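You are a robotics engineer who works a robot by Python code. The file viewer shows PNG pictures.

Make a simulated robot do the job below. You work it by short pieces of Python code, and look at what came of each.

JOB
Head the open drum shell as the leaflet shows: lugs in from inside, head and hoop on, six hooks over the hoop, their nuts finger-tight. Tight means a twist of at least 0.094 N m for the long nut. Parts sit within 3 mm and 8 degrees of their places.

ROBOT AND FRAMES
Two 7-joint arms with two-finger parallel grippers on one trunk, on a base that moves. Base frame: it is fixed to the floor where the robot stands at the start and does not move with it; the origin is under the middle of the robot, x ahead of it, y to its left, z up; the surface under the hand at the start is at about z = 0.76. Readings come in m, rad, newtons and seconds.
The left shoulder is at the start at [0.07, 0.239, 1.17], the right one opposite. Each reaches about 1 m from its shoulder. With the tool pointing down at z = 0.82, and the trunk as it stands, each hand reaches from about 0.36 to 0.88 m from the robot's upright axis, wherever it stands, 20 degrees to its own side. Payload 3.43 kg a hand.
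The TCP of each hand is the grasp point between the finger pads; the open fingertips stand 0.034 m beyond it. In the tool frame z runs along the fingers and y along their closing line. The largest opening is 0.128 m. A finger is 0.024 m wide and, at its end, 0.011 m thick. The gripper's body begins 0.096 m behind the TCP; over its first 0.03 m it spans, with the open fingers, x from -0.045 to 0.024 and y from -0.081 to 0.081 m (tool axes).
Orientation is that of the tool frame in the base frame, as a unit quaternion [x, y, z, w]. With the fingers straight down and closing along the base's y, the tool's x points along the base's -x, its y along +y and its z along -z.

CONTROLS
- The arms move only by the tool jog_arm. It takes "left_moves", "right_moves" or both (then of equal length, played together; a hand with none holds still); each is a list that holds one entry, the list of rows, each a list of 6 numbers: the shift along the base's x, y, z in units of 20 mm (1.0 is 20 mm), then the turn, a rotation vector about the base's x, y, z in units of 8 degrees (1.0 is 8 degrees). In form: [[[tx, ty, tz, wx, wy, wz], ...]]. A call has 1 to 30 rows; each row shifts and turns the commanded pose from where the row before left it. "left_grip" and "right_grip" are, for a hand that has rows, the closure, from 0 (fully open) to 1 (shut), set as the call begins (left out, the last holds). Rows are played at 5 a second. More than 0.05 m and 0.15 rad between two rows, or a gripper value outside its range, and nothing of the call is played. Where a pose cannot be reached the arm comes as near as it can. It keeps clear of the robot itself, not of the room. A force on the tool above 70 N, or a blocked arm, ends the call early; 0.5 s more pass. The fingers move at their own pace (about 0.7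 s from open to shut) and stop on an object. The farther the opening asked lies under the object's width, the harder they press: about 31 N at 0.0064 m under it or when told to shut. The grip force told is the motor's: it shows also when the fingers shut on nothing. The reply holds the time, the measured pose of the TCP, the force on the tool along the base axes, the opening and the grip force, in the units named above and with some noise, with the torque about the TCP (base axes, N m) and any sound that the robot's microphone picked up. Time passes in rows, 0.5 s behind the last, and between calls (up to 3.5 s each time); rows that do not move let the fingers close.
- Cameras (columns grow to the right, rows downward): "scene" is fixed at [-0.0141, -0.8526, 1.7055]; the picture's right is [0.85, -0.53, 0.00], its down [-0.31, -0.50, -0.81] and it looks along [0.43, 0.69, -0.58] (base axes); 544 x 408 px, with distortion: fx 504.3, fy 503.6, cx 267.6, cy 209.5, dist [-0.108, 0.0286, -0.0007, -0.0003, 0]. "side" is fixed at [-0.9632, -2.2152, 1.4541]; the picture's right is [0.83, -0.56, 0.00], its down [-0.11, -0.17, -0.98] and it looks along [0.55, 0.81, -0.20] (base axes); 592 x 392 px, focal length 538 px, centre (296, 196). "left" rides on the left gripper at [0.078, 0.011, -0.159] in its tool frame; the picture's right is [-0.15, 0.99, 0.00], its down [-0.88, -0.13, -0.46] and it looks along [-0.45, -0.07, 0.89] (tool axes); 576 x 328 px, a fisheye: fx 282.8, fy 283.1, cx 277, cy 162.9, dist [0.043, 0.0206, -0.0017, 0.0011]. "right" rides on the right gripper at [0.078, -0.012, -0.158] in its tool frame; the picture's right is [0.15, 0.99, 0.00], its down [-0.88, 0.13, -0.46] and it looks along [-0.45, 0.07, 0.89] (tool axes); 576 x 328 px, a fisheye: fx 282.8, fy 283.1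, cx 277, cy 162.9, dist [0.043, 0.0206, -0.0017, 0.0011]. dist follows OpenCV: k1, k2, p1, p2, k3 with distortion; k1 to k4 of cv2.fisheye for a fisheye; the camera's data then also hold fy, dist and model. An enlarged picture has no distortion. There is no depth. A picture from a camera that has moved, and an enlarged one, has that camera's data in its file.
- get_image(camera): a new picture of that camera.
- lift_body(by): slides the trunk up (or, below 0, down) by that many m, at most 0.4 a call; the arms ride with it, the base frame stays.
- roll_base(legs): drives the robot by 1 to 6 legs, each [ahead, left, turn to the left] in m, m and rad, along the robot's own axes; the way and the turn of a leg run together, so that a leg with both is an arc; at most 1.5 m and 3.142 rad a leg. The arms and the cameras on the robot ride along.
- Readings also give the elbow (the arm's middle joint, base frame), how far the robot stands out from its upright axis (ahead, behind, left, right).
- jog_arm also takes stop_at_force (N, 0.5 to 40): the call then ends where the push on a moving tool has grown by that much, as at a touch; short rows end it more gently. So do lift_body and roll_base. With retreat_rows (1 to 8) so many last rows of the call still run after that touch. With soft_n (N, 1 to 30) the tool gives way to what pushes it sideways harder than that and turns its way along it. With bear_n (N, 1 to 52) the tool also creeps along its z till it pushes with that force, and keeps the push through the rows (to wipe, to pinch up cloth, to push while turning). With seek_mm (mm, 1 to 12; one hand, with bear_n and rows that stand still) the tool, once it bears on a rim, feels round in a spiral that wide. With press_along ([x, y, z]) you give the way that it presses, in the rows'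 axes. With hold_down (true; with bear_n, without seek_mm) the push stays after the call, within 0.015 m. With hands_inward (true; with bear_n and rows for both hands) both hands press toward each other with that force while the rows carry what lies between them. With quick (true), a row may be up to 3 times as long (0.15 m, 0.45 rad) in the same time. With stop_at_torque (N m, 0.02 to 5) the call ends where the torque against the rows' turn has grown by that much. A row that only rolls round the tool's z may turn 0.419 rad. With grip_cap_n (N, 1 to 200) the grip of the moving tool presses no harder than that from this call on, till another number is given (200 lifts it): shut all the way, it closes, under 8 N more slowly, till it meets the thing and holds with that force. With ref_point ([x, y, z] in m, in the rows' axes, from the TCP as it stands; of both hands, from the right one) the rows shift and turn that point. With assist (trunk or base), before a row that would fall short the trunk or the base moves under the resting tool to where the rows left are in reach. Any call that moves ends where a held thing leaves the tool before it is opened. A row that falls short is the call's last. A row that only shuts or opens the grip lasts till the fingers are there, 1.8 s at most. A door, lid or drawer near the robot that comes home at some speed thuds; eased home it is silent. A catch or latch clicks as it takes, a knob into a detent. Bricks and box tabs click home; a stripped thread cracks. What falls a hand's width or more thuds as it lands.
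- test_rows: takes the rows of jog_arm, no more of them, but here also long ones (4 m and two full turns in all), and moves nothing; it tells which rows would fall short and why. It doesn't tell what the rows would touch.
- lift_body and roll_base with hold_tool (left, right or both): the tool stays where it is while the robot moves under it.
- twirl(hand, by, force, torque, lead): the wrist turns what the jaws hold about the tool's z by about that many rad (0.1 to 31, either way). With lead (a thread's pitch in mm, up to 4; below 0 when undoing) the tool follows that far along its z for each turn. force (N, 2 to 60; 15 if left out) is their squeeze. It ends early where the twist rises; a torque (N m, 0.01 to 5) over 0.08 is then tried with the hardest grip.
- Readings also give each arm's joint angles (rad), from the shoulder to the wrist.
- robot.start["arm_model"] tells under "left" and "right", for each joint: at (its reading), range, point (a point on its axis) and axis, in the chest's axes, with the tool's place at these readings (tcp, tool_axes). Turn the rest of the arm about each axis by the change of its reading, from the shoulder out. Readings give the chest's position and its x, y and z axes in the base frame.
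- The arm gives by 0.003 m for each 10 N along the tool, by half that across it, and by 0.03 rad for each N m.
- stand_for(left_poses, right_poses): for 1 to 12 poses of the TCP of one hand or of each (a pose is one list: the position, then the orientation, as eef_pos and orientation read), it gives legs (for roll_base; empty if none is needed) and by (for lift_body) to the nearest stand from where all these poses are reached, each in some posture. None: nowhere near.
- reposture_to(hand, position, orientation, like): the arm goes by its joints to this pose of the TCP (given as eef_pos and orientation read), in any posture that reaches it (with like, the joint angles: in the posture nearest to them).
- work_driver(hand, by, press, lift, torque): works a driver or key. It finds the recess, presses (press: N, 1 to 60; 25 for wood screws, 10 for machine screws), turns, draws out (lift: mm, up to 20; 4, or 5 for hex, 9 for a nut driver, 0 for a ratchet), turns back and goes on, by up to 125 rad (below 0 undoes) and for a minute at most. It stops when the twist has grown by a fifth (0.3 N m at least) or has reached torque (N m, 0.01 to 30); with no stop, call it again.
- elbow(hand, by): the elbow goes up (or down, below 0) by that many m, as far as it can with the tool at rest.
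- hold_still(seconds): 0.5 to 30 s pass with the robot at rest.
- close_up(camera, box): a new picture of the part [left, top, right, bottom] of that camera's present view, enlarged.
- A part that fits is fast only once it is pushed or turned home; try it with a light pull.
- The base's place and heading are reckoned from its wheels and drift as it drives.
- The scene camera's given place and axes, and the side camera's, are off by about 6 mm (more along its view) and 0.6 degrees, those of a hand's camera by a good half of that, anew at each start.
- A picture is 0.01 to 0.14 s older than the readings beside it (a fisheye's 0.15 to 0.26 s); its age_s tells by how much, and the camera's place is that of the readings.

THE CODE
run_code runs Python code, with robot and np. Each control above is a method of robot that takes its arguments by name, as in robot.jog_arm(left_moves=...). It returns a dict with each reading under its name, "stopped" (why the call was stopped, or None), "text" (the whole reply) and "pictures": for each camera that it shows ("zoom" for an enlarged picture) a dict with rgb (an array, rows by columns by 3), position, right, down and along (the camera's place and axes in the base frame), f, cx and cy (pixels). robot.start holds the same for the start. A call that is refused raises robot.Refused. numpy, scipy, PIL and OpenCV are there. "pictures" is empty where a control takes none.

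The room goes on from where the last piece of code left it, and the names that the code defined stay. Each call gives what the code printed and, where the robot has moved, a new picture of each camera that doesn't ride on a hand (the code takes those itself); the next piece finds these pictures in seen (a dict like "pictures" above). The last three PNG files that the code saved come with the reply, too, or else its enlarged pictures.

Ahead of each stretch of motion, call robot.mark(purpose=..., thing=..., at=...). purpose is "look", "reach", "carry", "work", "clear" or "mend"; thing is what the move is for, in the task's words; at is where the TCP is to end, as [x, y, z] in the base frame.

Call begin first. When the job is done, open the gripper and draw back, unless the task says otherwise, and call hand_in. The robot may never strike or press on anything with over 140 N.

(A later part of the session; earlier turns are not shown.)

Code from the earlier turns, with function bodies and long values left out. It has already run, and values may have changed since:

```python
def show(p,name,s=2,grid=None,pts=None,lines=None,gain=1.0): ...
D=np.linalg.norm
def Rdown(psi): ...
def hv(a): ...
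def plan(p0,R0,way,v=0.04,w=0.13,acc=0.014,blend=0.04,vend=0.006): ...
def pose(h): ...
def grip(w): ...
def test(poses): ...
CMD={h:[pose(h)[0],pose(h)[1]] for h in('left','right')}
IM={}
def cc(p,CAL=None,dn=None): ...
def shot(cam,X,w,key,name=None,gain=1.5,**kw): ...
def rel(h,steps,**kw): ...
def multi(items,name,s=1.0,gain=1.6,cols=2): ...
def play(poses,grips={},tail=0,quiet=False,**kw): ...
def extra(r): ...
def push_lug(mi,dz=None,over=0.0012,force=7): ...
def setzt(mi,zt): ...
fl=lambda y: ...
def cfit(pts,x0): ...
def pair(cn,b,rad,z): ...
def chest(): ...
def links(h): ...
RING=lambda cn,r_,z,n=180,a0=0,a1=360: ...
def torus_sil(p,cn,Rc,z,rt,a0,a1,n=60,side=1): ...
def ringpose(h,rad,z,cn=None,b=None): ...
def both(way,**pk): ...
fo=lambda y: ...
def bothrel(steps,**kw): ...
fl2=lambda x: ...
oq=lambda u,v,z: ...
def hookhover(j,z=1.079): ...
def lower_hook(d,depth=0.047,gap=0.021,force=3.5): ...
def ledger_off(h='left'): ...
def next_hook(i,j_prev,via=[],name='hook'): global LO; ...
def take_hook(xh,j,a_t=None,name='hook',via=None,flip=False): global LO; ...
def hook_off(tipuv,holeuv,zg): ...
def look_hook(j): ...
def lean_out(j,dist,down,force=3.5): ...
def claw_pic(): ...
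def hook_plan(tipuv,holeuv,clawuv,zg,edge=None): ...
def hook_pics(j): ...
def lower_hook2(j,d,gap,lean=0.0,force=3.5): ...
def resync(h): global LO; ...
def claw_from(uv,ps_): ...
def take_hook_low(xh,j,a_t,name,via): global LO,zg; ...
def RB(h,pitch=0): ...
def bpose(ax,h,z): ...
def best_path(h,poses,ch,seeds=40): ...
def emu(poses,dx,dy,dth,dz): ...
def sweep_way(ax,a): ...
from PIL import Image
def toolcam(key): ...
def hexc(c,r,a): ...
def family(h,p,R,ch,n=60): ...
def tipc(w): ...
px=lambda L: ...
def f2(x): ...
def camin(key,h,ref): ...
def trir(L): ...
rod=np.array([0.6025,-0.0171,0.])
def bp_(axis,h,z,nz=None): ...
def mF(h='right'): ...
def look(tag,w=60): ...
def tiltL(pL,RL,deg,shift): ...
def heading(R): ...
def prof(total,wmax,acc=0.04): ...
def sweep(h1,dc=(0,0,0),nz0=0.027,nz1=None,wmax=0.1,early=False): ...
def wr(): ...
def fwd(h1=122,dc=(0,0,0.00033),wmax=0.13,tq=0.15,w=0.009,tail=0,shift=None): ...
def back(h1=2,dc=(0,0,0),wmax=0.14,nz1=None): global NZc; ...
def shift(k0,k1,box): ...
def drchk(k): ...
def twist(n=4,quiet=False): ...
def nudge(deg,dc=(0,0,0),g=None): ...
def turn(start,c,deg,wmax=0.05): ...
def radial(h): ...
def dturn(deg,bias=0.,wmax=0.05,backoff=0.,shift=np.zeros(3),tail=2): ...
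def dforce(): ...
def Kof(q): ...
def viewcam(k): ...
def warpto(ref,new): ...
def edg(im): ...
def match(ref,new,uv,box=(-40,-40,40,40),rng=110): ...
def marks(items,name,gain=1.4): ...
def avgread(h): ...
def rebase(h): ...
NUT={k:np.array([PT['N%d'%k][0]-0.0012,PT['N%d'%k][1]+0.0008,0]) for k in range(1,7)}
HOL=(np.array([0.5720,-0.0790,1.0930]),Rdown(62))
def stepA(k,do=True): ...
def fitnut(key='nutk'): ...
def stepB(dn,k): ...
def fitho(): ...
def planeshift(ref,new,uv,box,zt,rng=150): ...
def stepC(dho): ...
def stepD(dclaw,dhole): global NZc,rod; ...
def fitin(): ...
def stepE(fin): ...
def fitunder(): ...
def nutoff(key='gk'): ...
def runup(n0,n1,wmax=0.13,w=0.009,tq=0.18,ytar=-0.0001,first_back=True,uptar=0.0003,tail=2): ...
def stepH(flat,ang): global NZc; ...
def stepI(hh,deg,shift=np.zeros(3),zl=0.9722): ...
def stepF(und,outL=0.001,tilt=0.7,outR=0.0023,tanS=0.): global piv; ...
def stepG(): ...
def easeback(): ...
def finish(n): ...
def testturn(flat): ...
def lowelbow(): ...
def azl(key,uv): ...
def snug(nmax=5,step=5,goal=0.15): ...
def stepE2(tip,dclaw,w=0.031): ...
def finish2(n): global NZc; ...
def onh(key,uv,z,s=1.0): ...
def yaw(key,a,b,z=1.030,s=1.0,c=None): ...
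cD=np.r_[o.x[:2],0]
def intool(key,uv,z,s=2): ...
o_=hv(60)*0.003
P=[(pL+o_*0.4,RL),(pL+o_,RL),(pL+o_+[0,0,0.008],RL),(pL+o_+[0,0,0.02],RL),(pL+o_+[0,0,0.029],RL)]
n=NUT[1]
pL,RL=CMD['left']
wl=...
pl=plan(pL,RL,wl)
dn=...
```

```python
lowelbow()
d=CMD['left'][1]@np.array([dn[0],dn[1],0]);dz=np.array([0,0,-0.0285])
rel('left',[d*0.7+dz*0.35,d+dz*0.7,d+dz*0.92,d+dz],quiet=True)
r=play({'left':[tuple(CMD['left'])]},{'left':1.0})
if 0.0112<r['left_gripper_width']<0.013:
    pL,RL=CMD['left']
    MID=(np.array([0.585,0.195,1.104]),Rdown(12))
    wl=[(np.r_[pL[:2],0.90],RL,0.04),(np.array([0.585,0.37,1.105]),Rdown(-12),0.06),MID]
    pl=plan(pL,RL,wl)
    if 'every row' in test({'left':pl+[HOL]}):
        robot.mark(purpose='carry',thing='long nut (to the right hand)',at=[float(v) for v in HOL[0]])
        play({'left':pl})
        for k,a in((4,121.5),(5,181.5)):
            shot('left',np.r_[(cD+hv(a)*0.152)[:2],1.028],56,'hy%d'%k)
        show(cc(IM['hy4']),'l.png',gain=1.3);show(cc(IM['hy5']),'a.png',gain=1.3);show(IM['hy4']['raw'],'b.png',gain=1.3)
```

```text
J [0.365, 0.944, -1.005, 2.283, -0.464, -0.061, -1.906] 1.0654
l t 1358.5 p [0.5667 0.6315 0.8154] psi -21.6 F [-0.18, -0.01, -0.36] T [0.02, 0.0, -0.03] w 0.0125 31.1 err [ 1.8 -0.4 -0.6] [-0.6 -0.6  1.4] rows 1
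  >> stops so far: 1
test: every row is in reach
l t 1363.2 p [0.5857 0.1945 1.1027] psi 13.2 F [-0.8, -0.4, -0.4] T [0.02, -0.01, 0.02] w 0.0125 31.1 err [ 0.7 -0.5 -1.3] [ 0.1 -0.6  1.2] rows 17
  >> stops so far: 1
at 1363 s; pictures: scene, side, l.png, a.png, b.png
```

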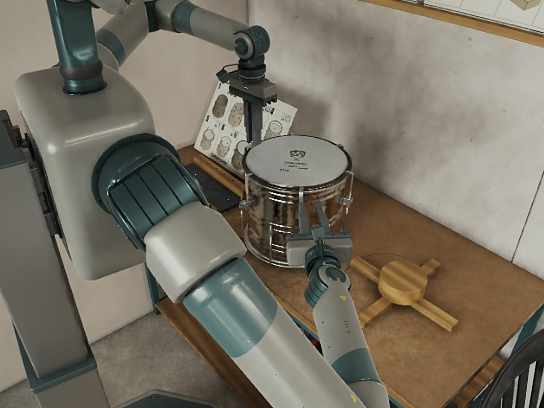

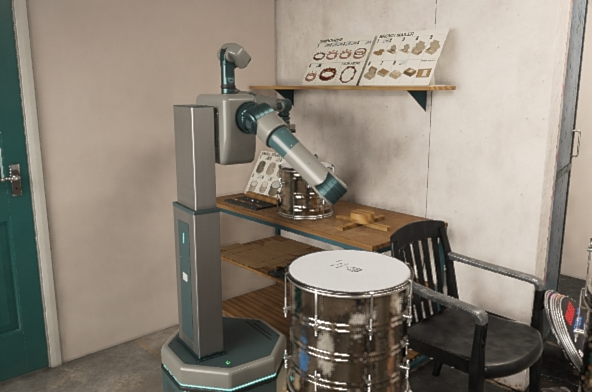

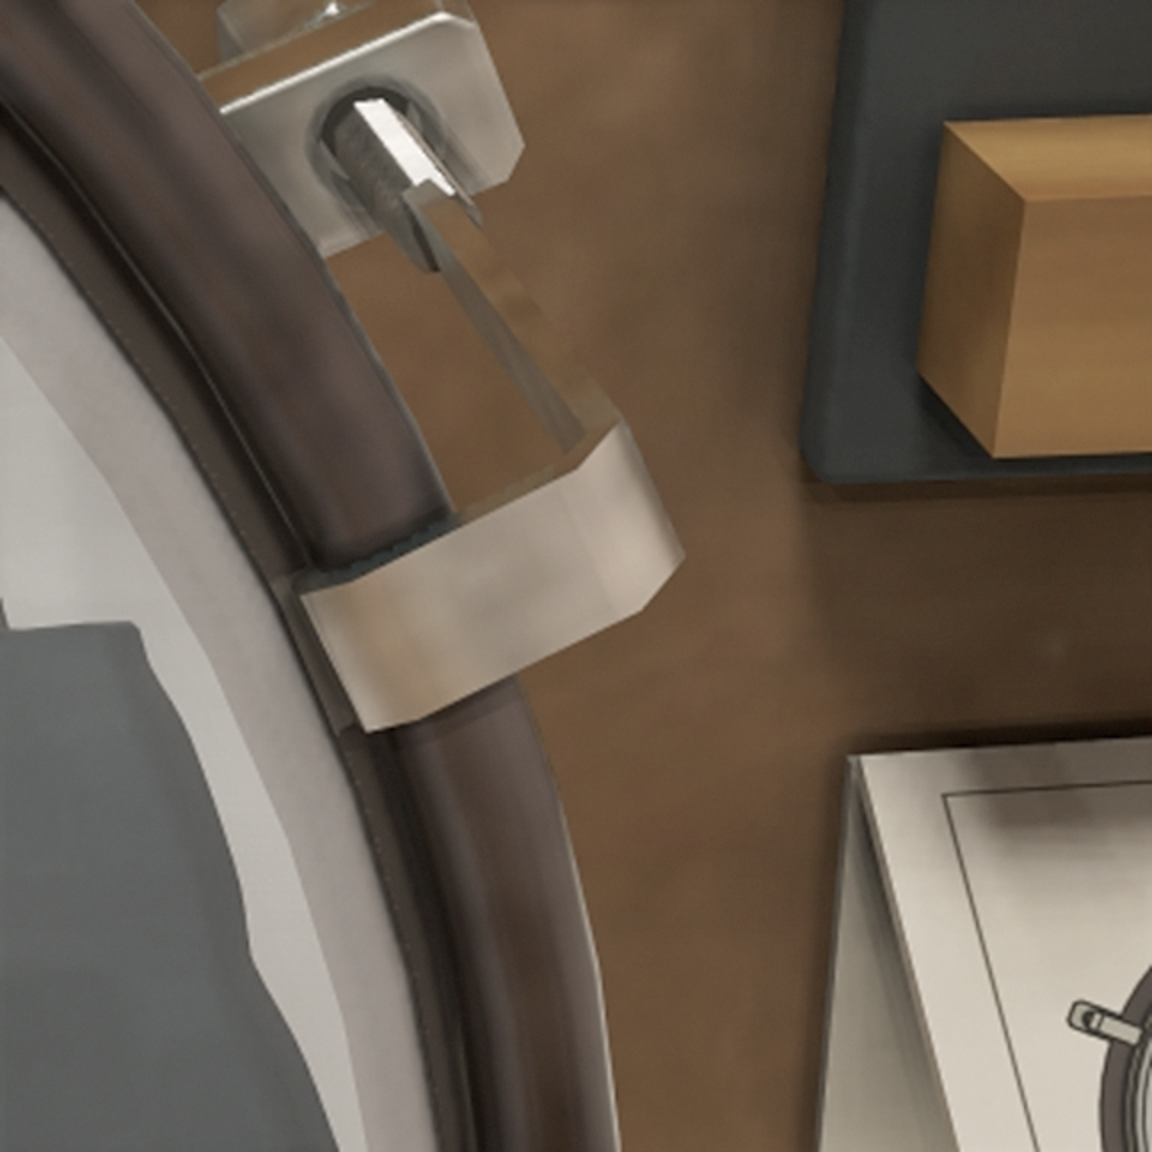

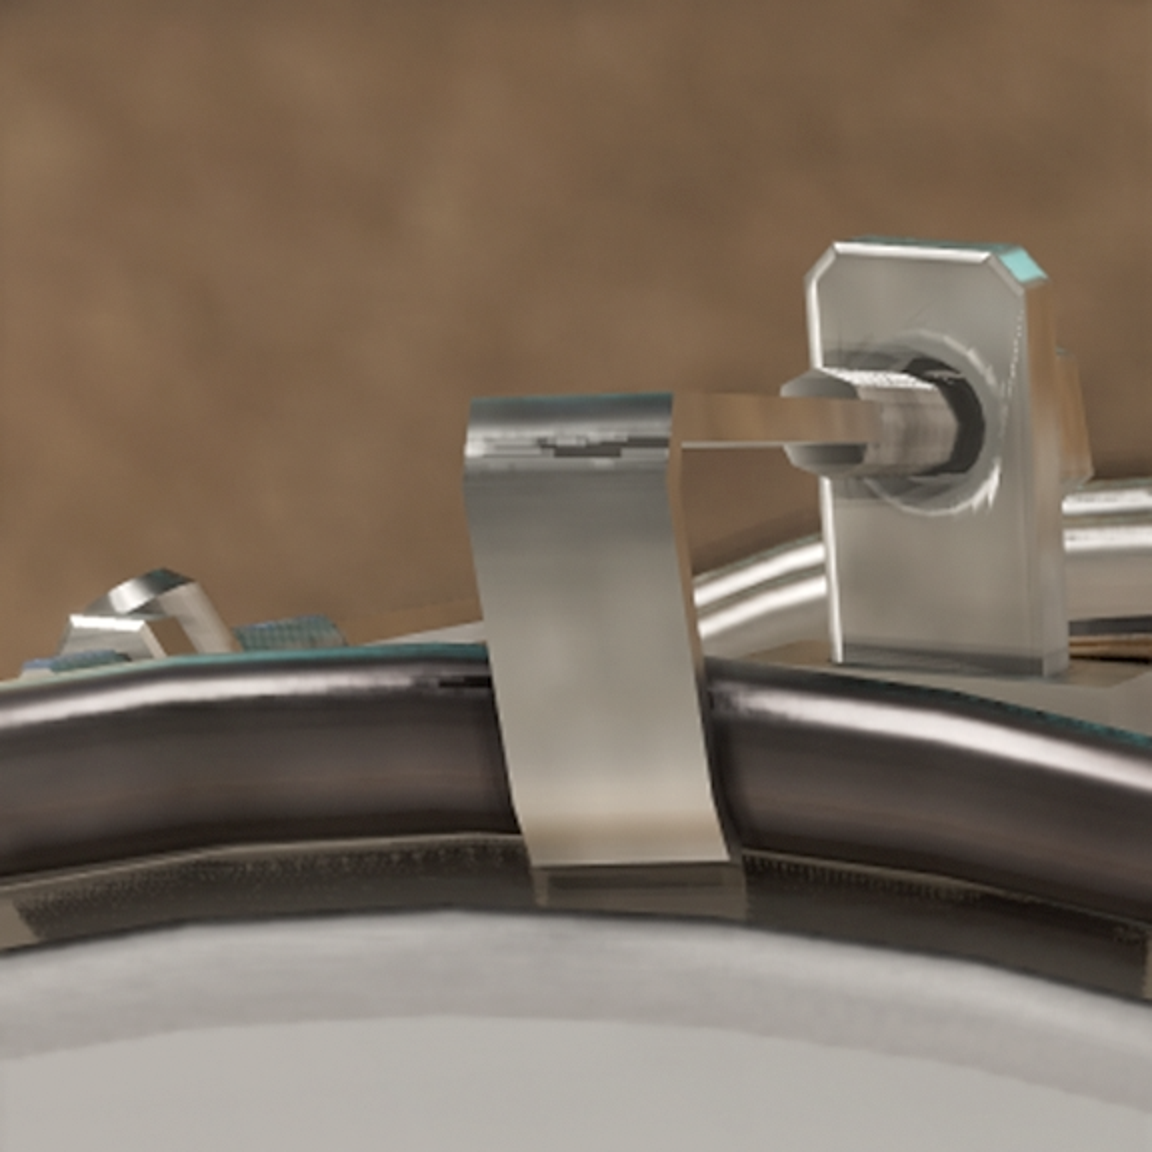

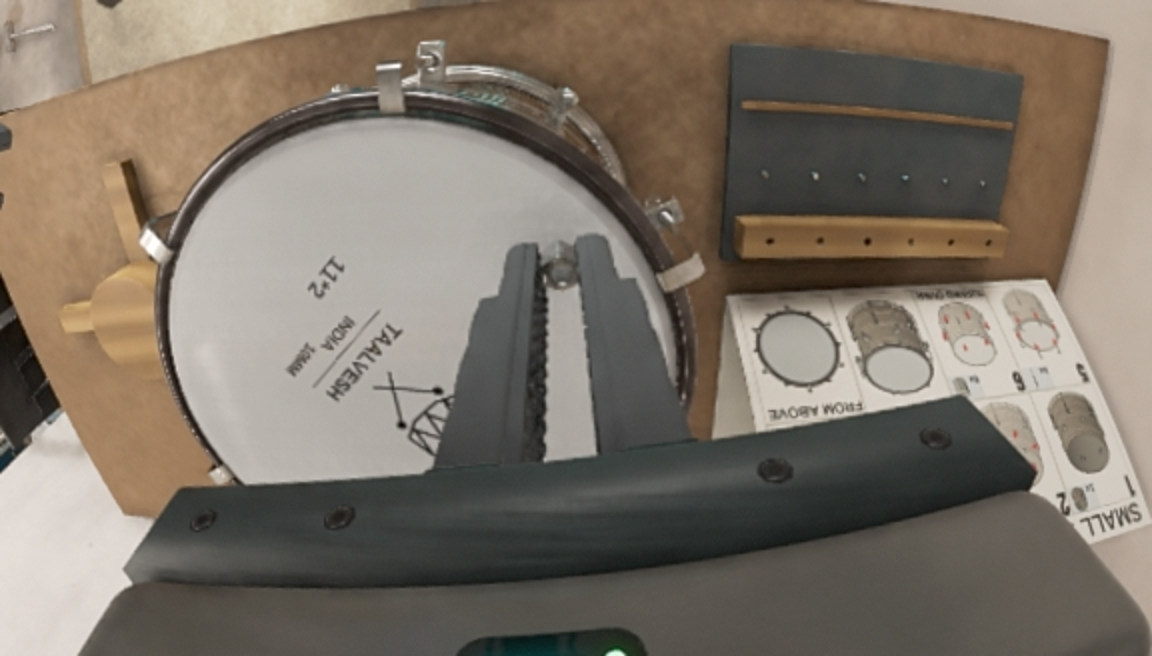

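```python
yaw('hy4',(302,594),(366,732),1.027,2);yaw('hy4',(620,422),(685,555),1.027,2);yaw('hy4',(578,468),(640,610),1.030,2)
yaw('hy5',(531,866),(730,860),1.027,2);yaw('hy5',(470,398),(673,393),1.027,2)
yaw('hy5',(835,243),(990,255),0.947,2)
for k,uv in(('hy4',(378,150)),('hy5',(922,422))):
    X=onh(k,uv,0.9465,2);print(k,'lug hole ang %.1f R %.1f'%(np.degrees(np.arctan2(*(X-cD)[[1,0]]))%360,D((X-cD)[:2])*1e3))
pL,RL=CMD['left']
pl=plan(pL,RL,[(np.r_[(HOL[0]+hv(80)*0.08)[:2],1.103],Rdown(55),0.04),HOL])
play({'left':pl})
X=pose('left')[0]-[0,0,0.036]
shot('right',X,96,'hk_r');shot('left',X-hv(62)*0.015,110,'hk_l')
dho,NT=fitho();print(dho,NT)
```

```text
hy4 width 10.0 ang 121.8 R 138.2 yaw(ccw) 0.3
hy4 width 9.5 ang 122.5 R 158.7 yaw(ccw) 2.6
hy4 width 9.9 ang 122.3 R 155.2 yaw(ccw) 0.2
hy5 width 10.1 ang 181.4 R 140.6 yaw(ccw) 4.9
hy5 width 9.8 ang 181.8 R 161.6 yaw(ccw) 4.2
hy5 width 9.9 ang 181.8 R 169.3 yaw(ccw) -0.9
hy4 lug hole ang 121.3 R 156.2
hy5 lug hole ang 181.8 R 159.4
l t 1366.5 p [ 0.5725 -0.0815  1.0925] psi 63.2 F [0.4, 0.0, -0.4] T [0.01, 0.01, 0.01] w 0.0125 31.0 err [ 0.5 -2.5 -0.5] [ 0.8 -0.2  1.2] rows 11
  >> stops so far: 1
scores [0.62, 0.73, 0.86, 0.58, 0.88, 0.86, 0.83]
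nut top in right tool [19.6571  1.6452 54.8584] ref [21.1746 -0.5332 56.5412] left tips x 12.7 ref 14.0 res 7.0 2.4
[-0.0007  0.0017  0.0279] 0.020416162795218865
at 1367 s; pictures: scene, side, r.png
```

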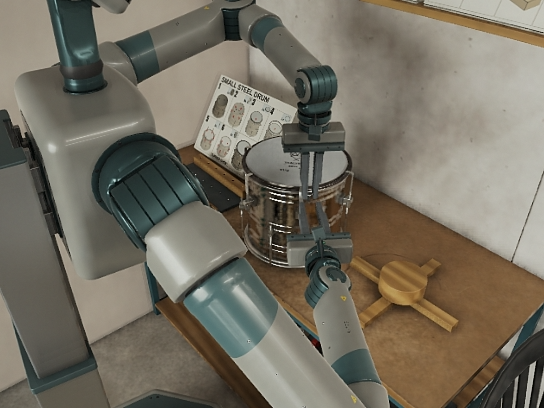

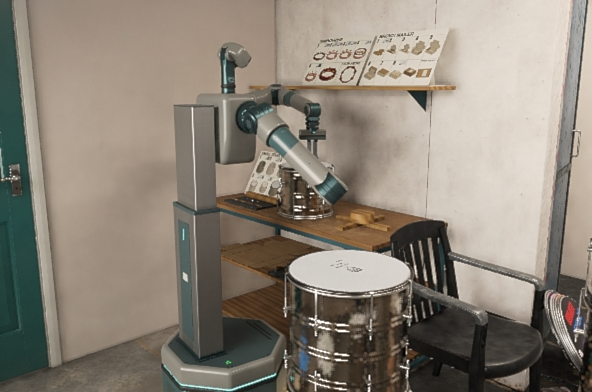

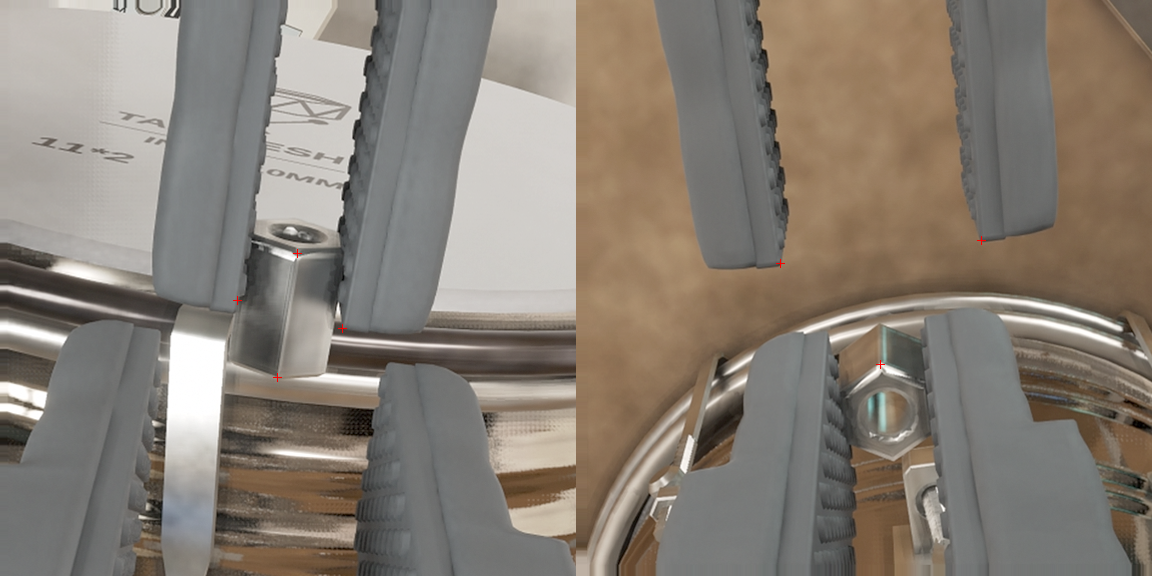

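```python
dho=dho+[-0.0004,0,0];NT=NT+0.0003
res=stepC(dho);print(res)
a_=np.asarray(IM['lg_l0']['rgb']);b_=warpto('lg_l0','lgk')
im=np.concatenate([a_,b_],1).astype(float);im=(255*(im/255)**(1/1.5)).astype(np.uint8)
im=Image.fromarray(im).resize((2304*3//4,1152*3//4),Image.BICUBIC);im.save('b.png')
```

```text
r t 1369.0 p [ 0.5587 -0.1031  1.0455] psi -37.5 F [-0.28, 0.13, 0.23] T [-0.02, -0.03, 0.1] w 0.0121 31.4 err [-1.4  1.1  0. ] [-0.3 -0.3 -0.7] rows 1
  >> stops so far: 1
claw shift [ 8.8377 -2.1708 -0.    ] 0.27 hole shift [-0.5341  0.1291  0.    ] 0.6
(array([ 0.0088, -0.0022, -0.    ]), array([-0.0005,  0.0001,  0.    ]), 0.2711200714111328)
at 1370 s; pictures: scene, side, a.png, b.png
```

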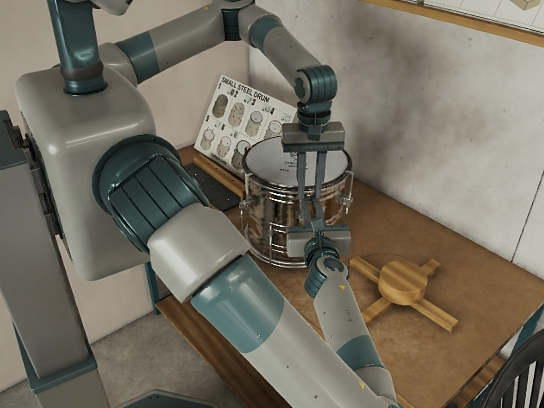

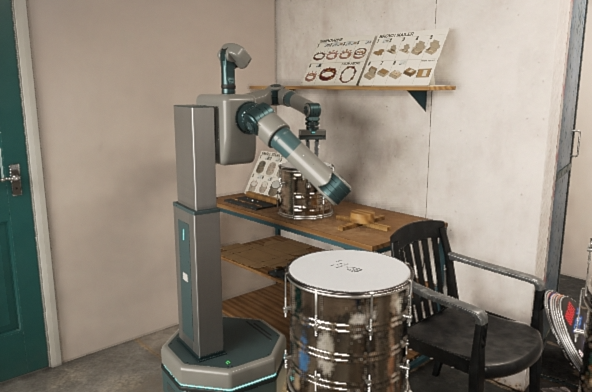

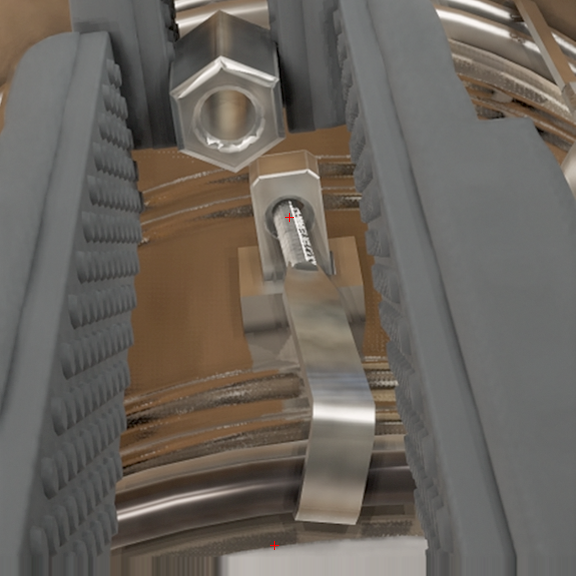

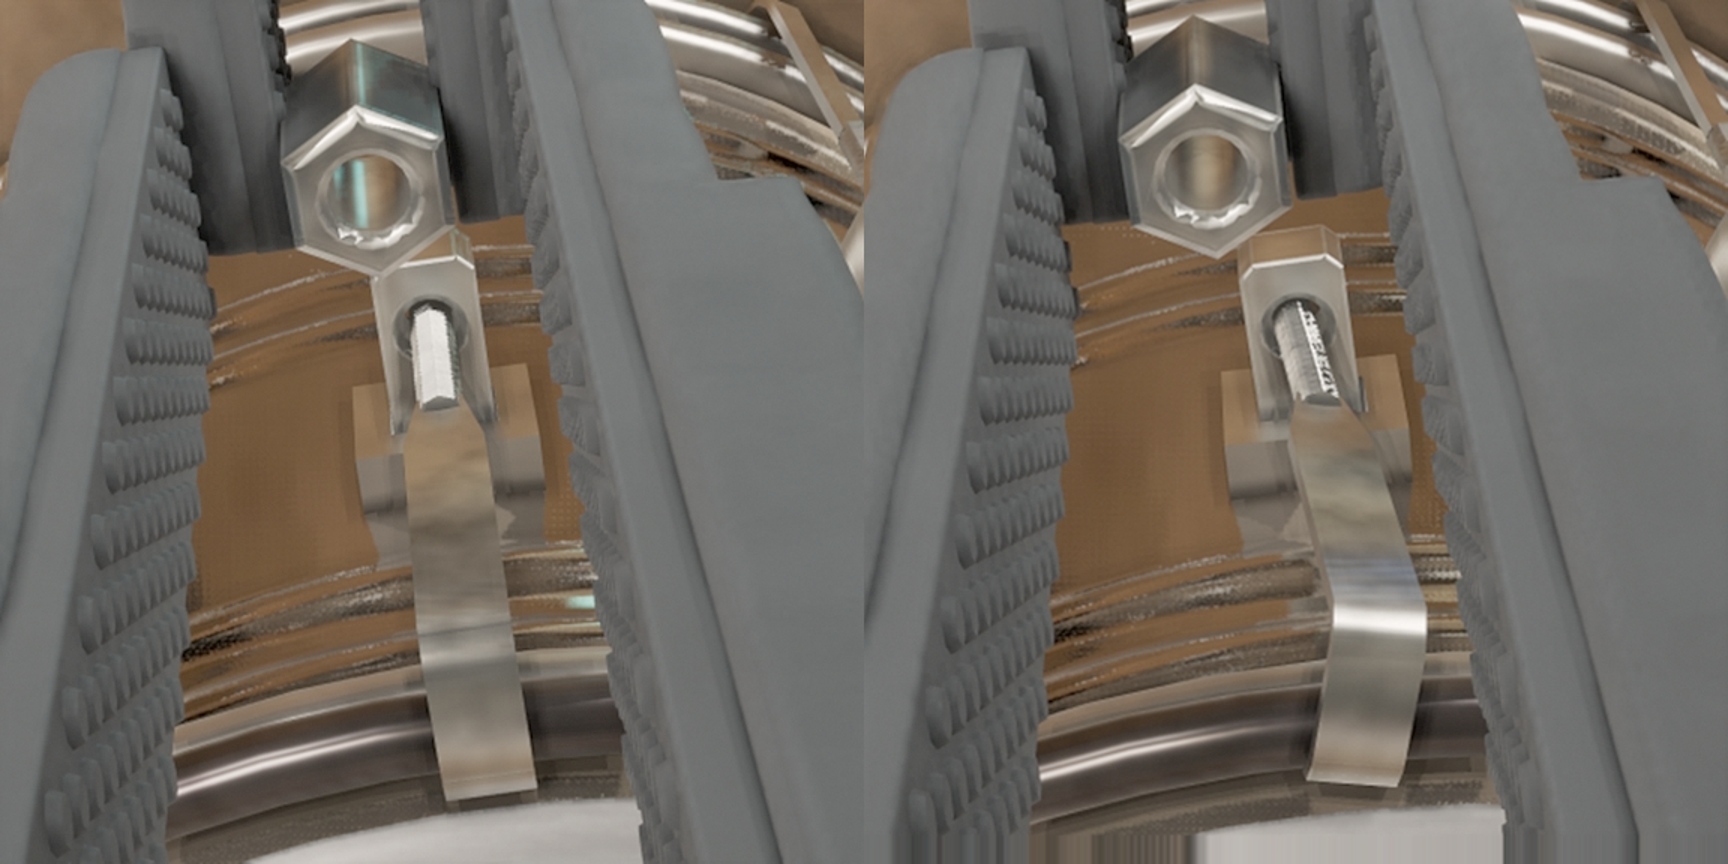

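```python
stepD(np.array([-0.0021,0.0005,0]),res[1]+[0,0.001,0]);fin=fitin()
a_=np.asarray(IM['in_l0']['rgb']);b_=warpto('in_l0','ik_l')
im=np.concatenate([a_,b_],1).astype(float);im=(255*(im/255)**(1/1.5)).astype(np.uint8)
im=Image.fromarray(im).resize((2304*3//4,1152*3//4),Image.BICUBIC);im.save('b.png')
```

```text
test: every row is in reach
l t 1372.9 p [ 0.5973 -0.0244  1.0716] psi 63.2 F [-0.3, 0.2, 0.5] T [-0.01, -0.01, 0.0] w 0.0264 0.2 err [ 0.6 -1.4 -0.4] [ 0.8 -0.2  1.2] rows 11
r t 1372.9 p [ 0.5559 -0.02    0.8988] psi -89.3 F [0.9, 0.0, -0.3] T [-0.03, -0.02, -0.01] w 0.0121 31.0 err [-0.5 -0.1  0.4] [-0.3 -0.  -0.5] rows 11
  >> stops so far: 1
scores [0.9, 0.47, 0.76, 0.8, 0.77, 0.82, 0.24]
left cam lug shift [ 0.0708 -3.584   1.3606] lug [ 1.4376 -3.3268  1.3606] nut [0.9368 0.1764 0.    ] -> tip from nut [ 5.9254 -3.6937 21.0606] lug out vs first -0.3 rod in hole 0.1 claw [6.2018 2.3927 0.    ]
at 1373 s; pictures: scene, side, r.png, b.png
```

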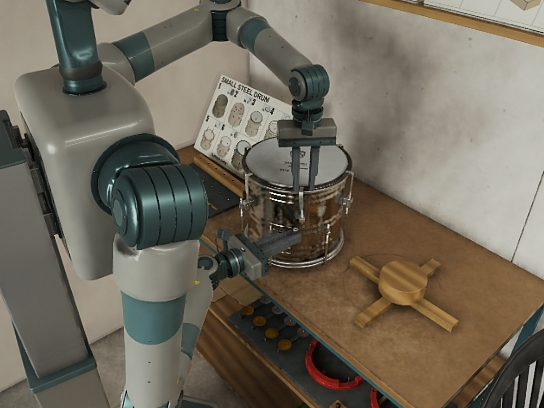

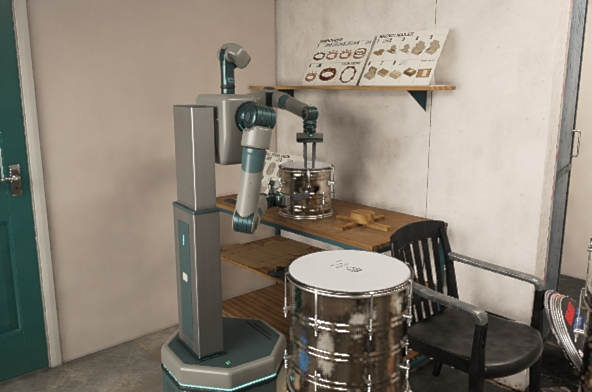

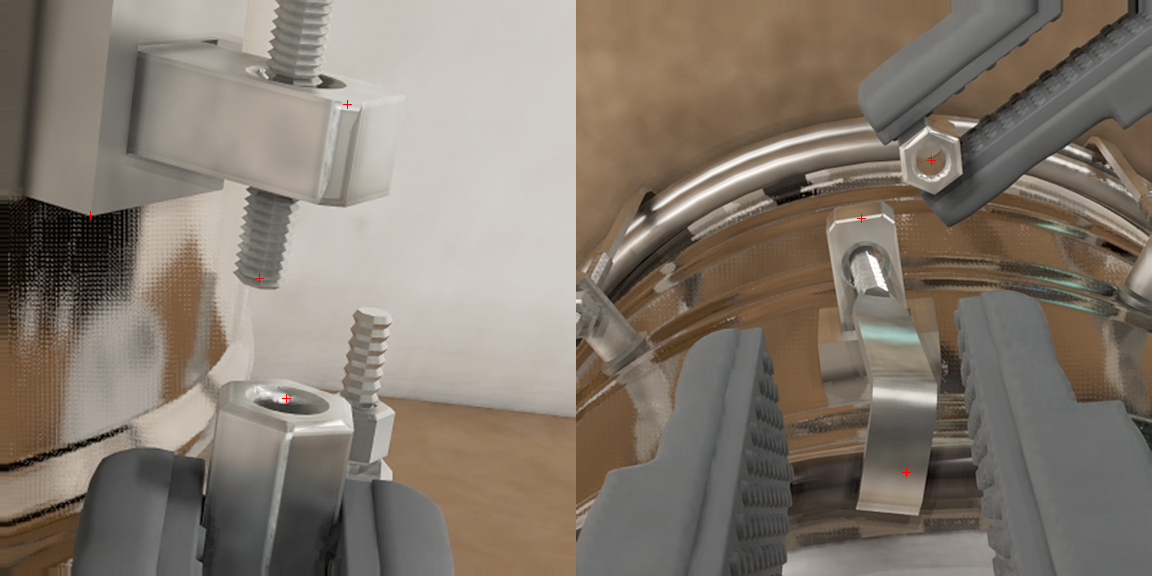

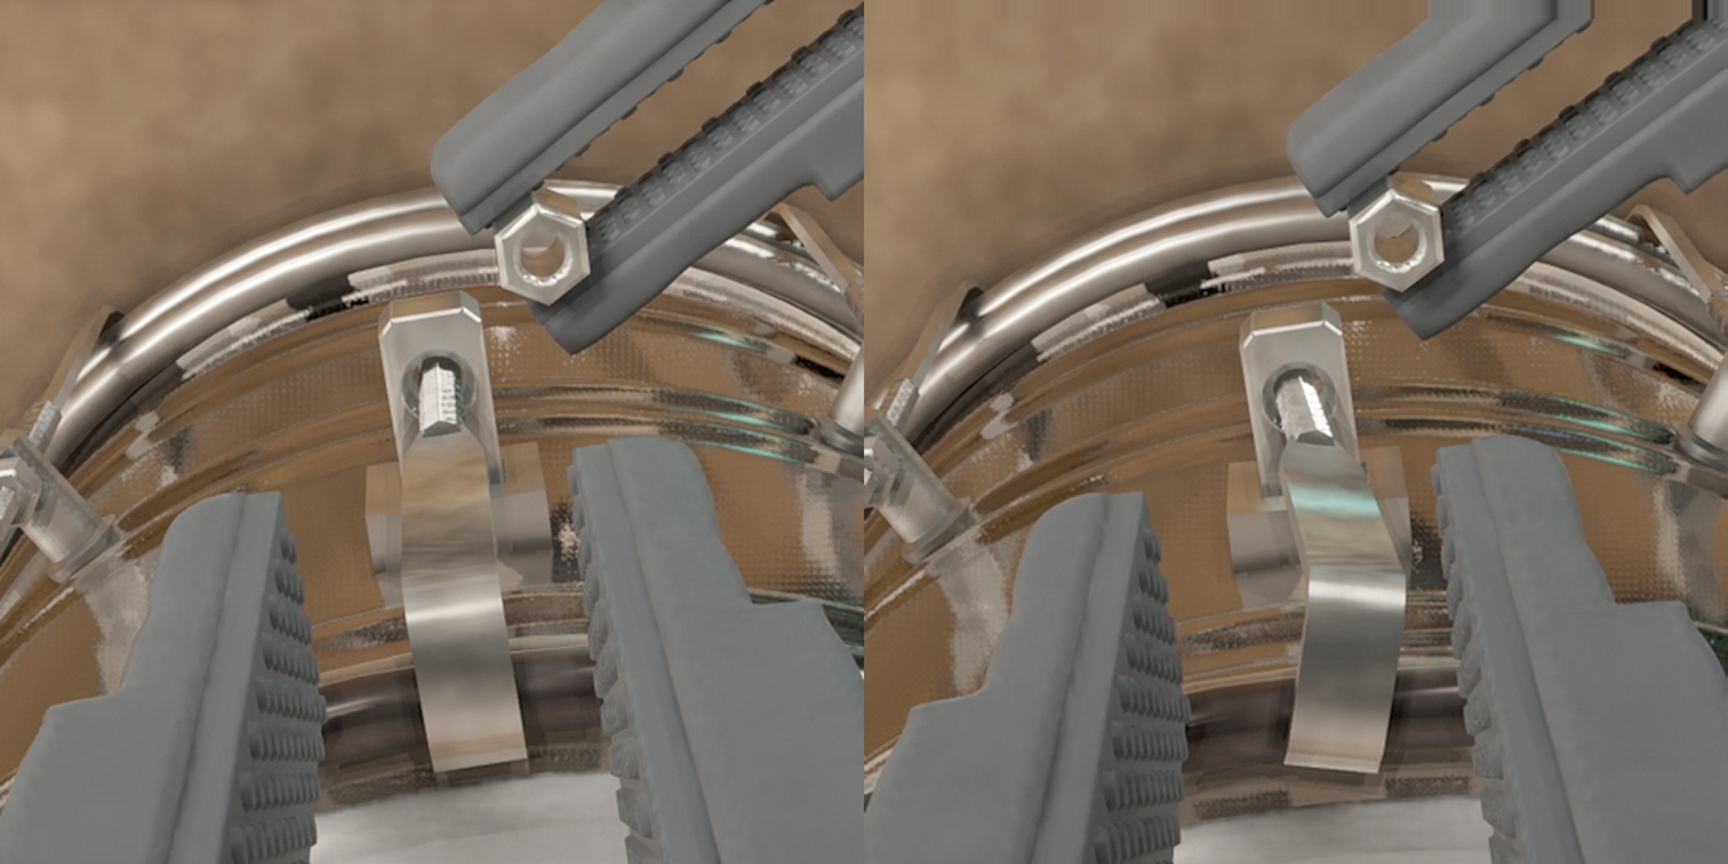

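```python
und=stepE2(fin[0]+[-0.0004,-0.0005,0.0002],np.array([-0.0014,-0.0007,0]),w=0.029);print(und)
shot('left',np.r_[rod[:2],0.99],120,'pl6','l.png')
```

```text
l t 1375.2 p [ 0.5982 -0.0229  1.0428] psi 63.3 F [-0.3, 0.08, 0.14] T [-0.01, 0.03, 0.01] w 0.0091 31.4 err [ 0.8 -0.6 -1.2] [0.7 0.  1.3] rows 1
  >> stops so far: 1
scores [0.69, 0.89, 0.94, 0.93] rod from nut: y -0.70 z 0.37 gap 1.97
(np.float64(-0.0007005165019449592), np.float64(0.00036582380477414087), np.float64(0.0019691199567253835))
at 1375 s; pictures: scene, side, r.png, l.png
```

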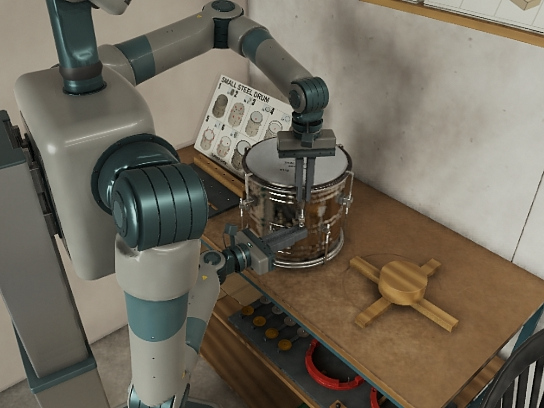

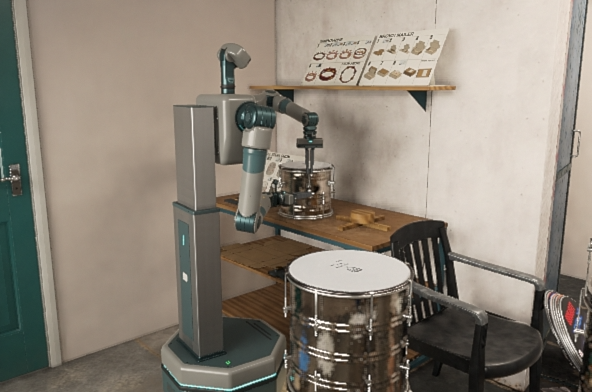

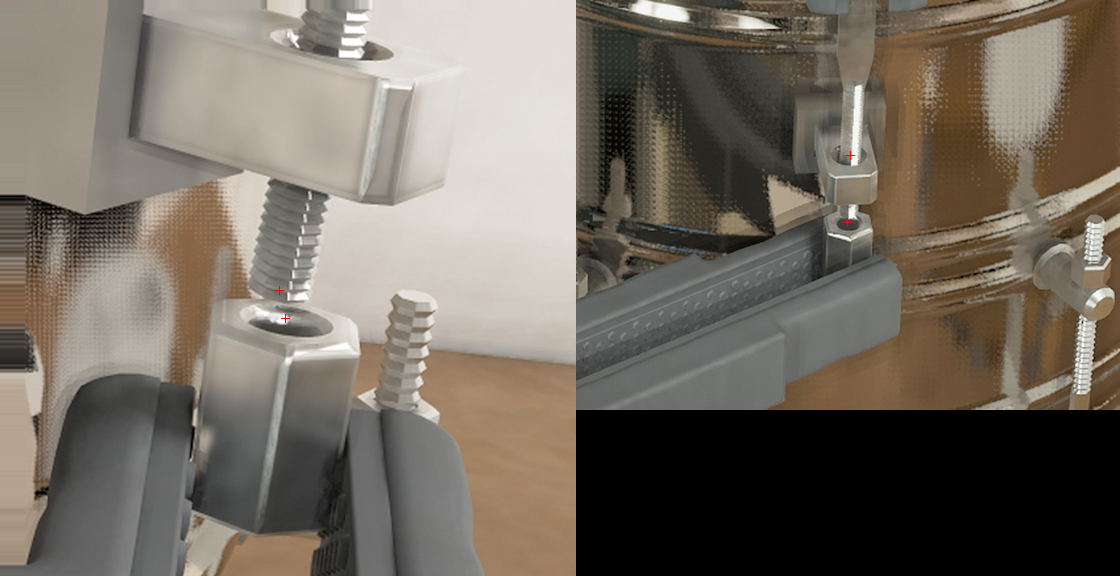

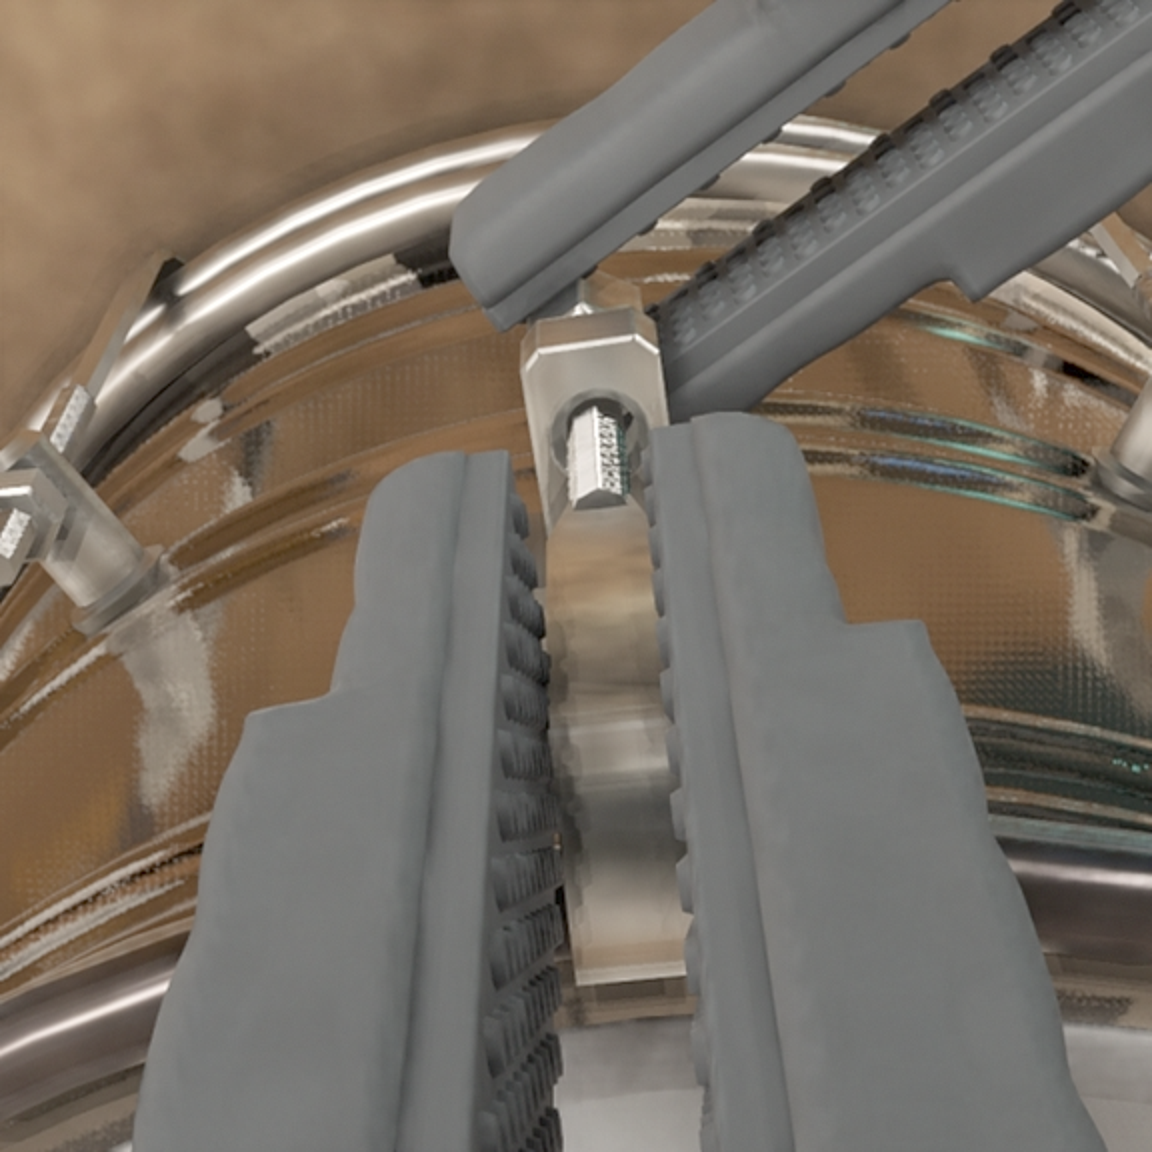

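```python
r=stepF(und,outL=-0.0003,tilt=1.3,outR=0.0021,tanS=0.)
show(cc(IM['f1']),'r.png',gain=1.4);print(mF('left'))
shot('left',np.r_[rod[:2],0.99],120,'pl6b','l.png')
```

```text
t 1377 hd 1.6  Fr out -1.0 tan 0.3 z 0.1 | Tz(nut) 0.01 Tpitch -0.01 Troll 0.09 | Fl out 0.3 tan 0.0 z 3.1 Tl [-0.01, 0.06, -0.01] w 0.0121 err [-0.7  0.1 -0.8] 
[-0.12 -0.29  3.14]
at 1377 s; pictures: scene, side, r.png, l.png
```

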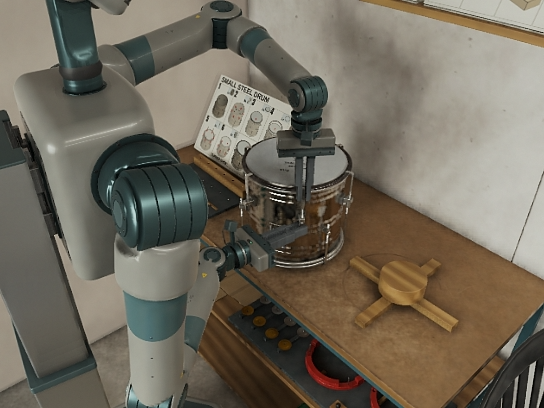

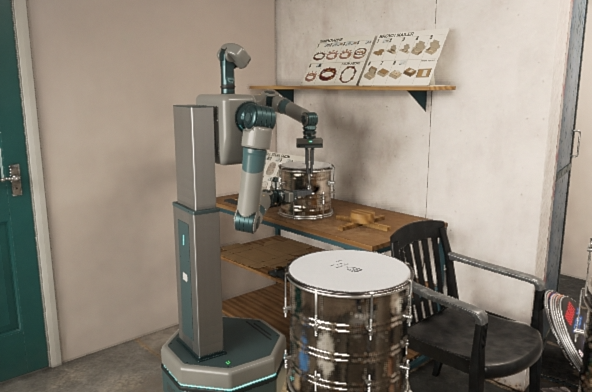

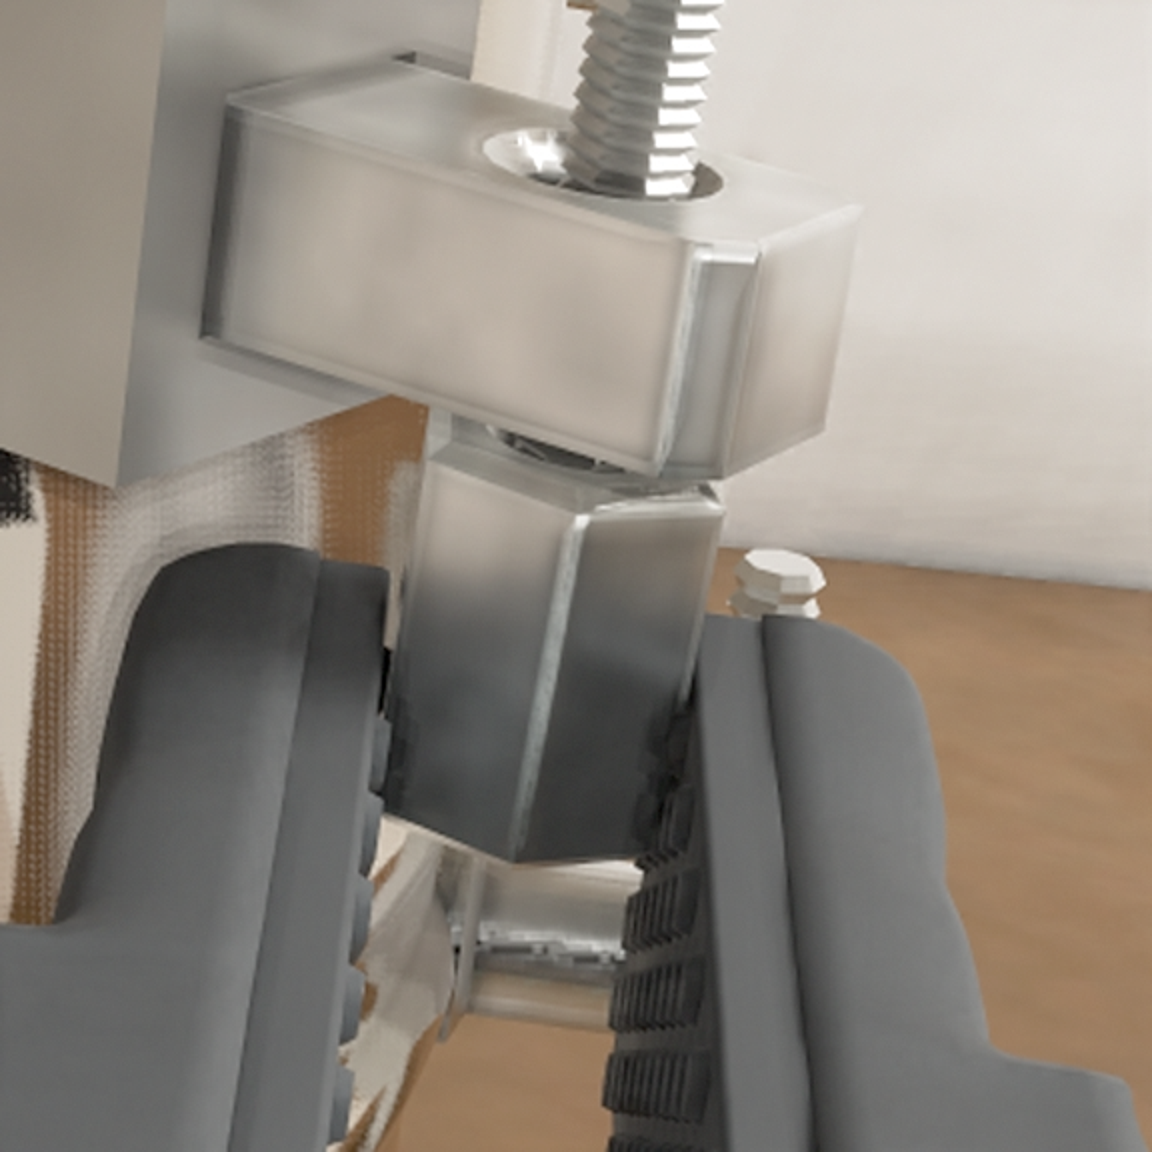

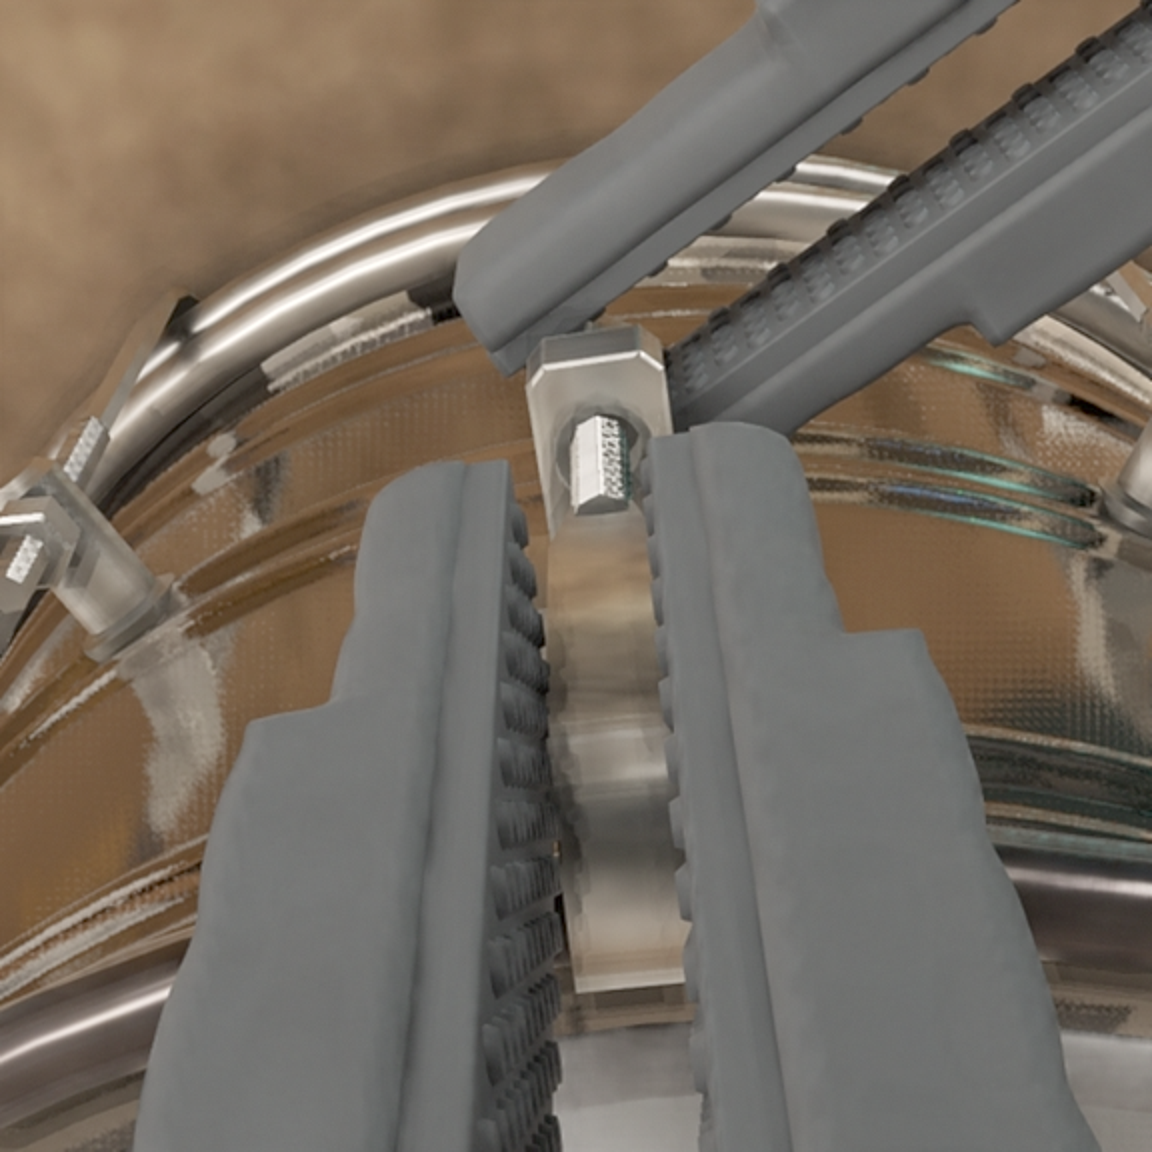

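```python
def stepG2(dz=0.0043):
    PR=sweep(122,(0,0,0.0003),wmax=0.11,early=True)
    if 'every row' not in test({'right':PR}): return
    robot.mark(purpose='work',thing='long nut (run it up)',at=[float(v) for v in PR[-1][0]])
    play({'left':[tuple(CMD['left'])]*len(PR),'right':PR},tail=2,quiet=True);wr();F0=mF().copy()
    shot('right',np.r_[rod[:2],0.927],60,'f2')
    pR,RR=CMD['right'];c_=F0*[1,1,0]*0.0004
    play({'left':[tuple(CMD['left'])]*3,'right':[(pR+(c_-[0,0,dz])*t,RR) for t in(0.35,0.75,1)]},tail=2,quiet=True);wr()
    shot('right',np.r_[rod[:2],0.927],60,'f3')
stepG2()
multi([cc(IM['f2']),cc(IM['f3'])],'r.png',s=1.3)
shot('right',np.r_[(cD+hv(241.5)*0.15)[:2],1.025],70,'cl6','a.png')
```

```text
test: every row is in reach
t 1383 hd 122.0  Fr out 1.9 tan -1.1 z 0.2 | Tz(nut) 0.00 Tpitch 0.01 Troll -0.06 | Fl out -1.0 tan 1.2 z 3.3 Tl [0.17, -0.14, 0.0] w 0.0121 err [-1.8 -2.   0.2] 
t 1384 hd 121.8  Fr out 0.9 tan -1.1 z 8.3 | Tz(nut) -0.03 Tpitch -0.11 Troll -0.08 | Fl out -1.2 tan 3.3 z 1.3 Tl [0.22, -0.17, -0.04] w 0.0121 err [-1.2 -0.8  4. ]
at 1384 s; pictures: scene, side, r.png, a.png
```

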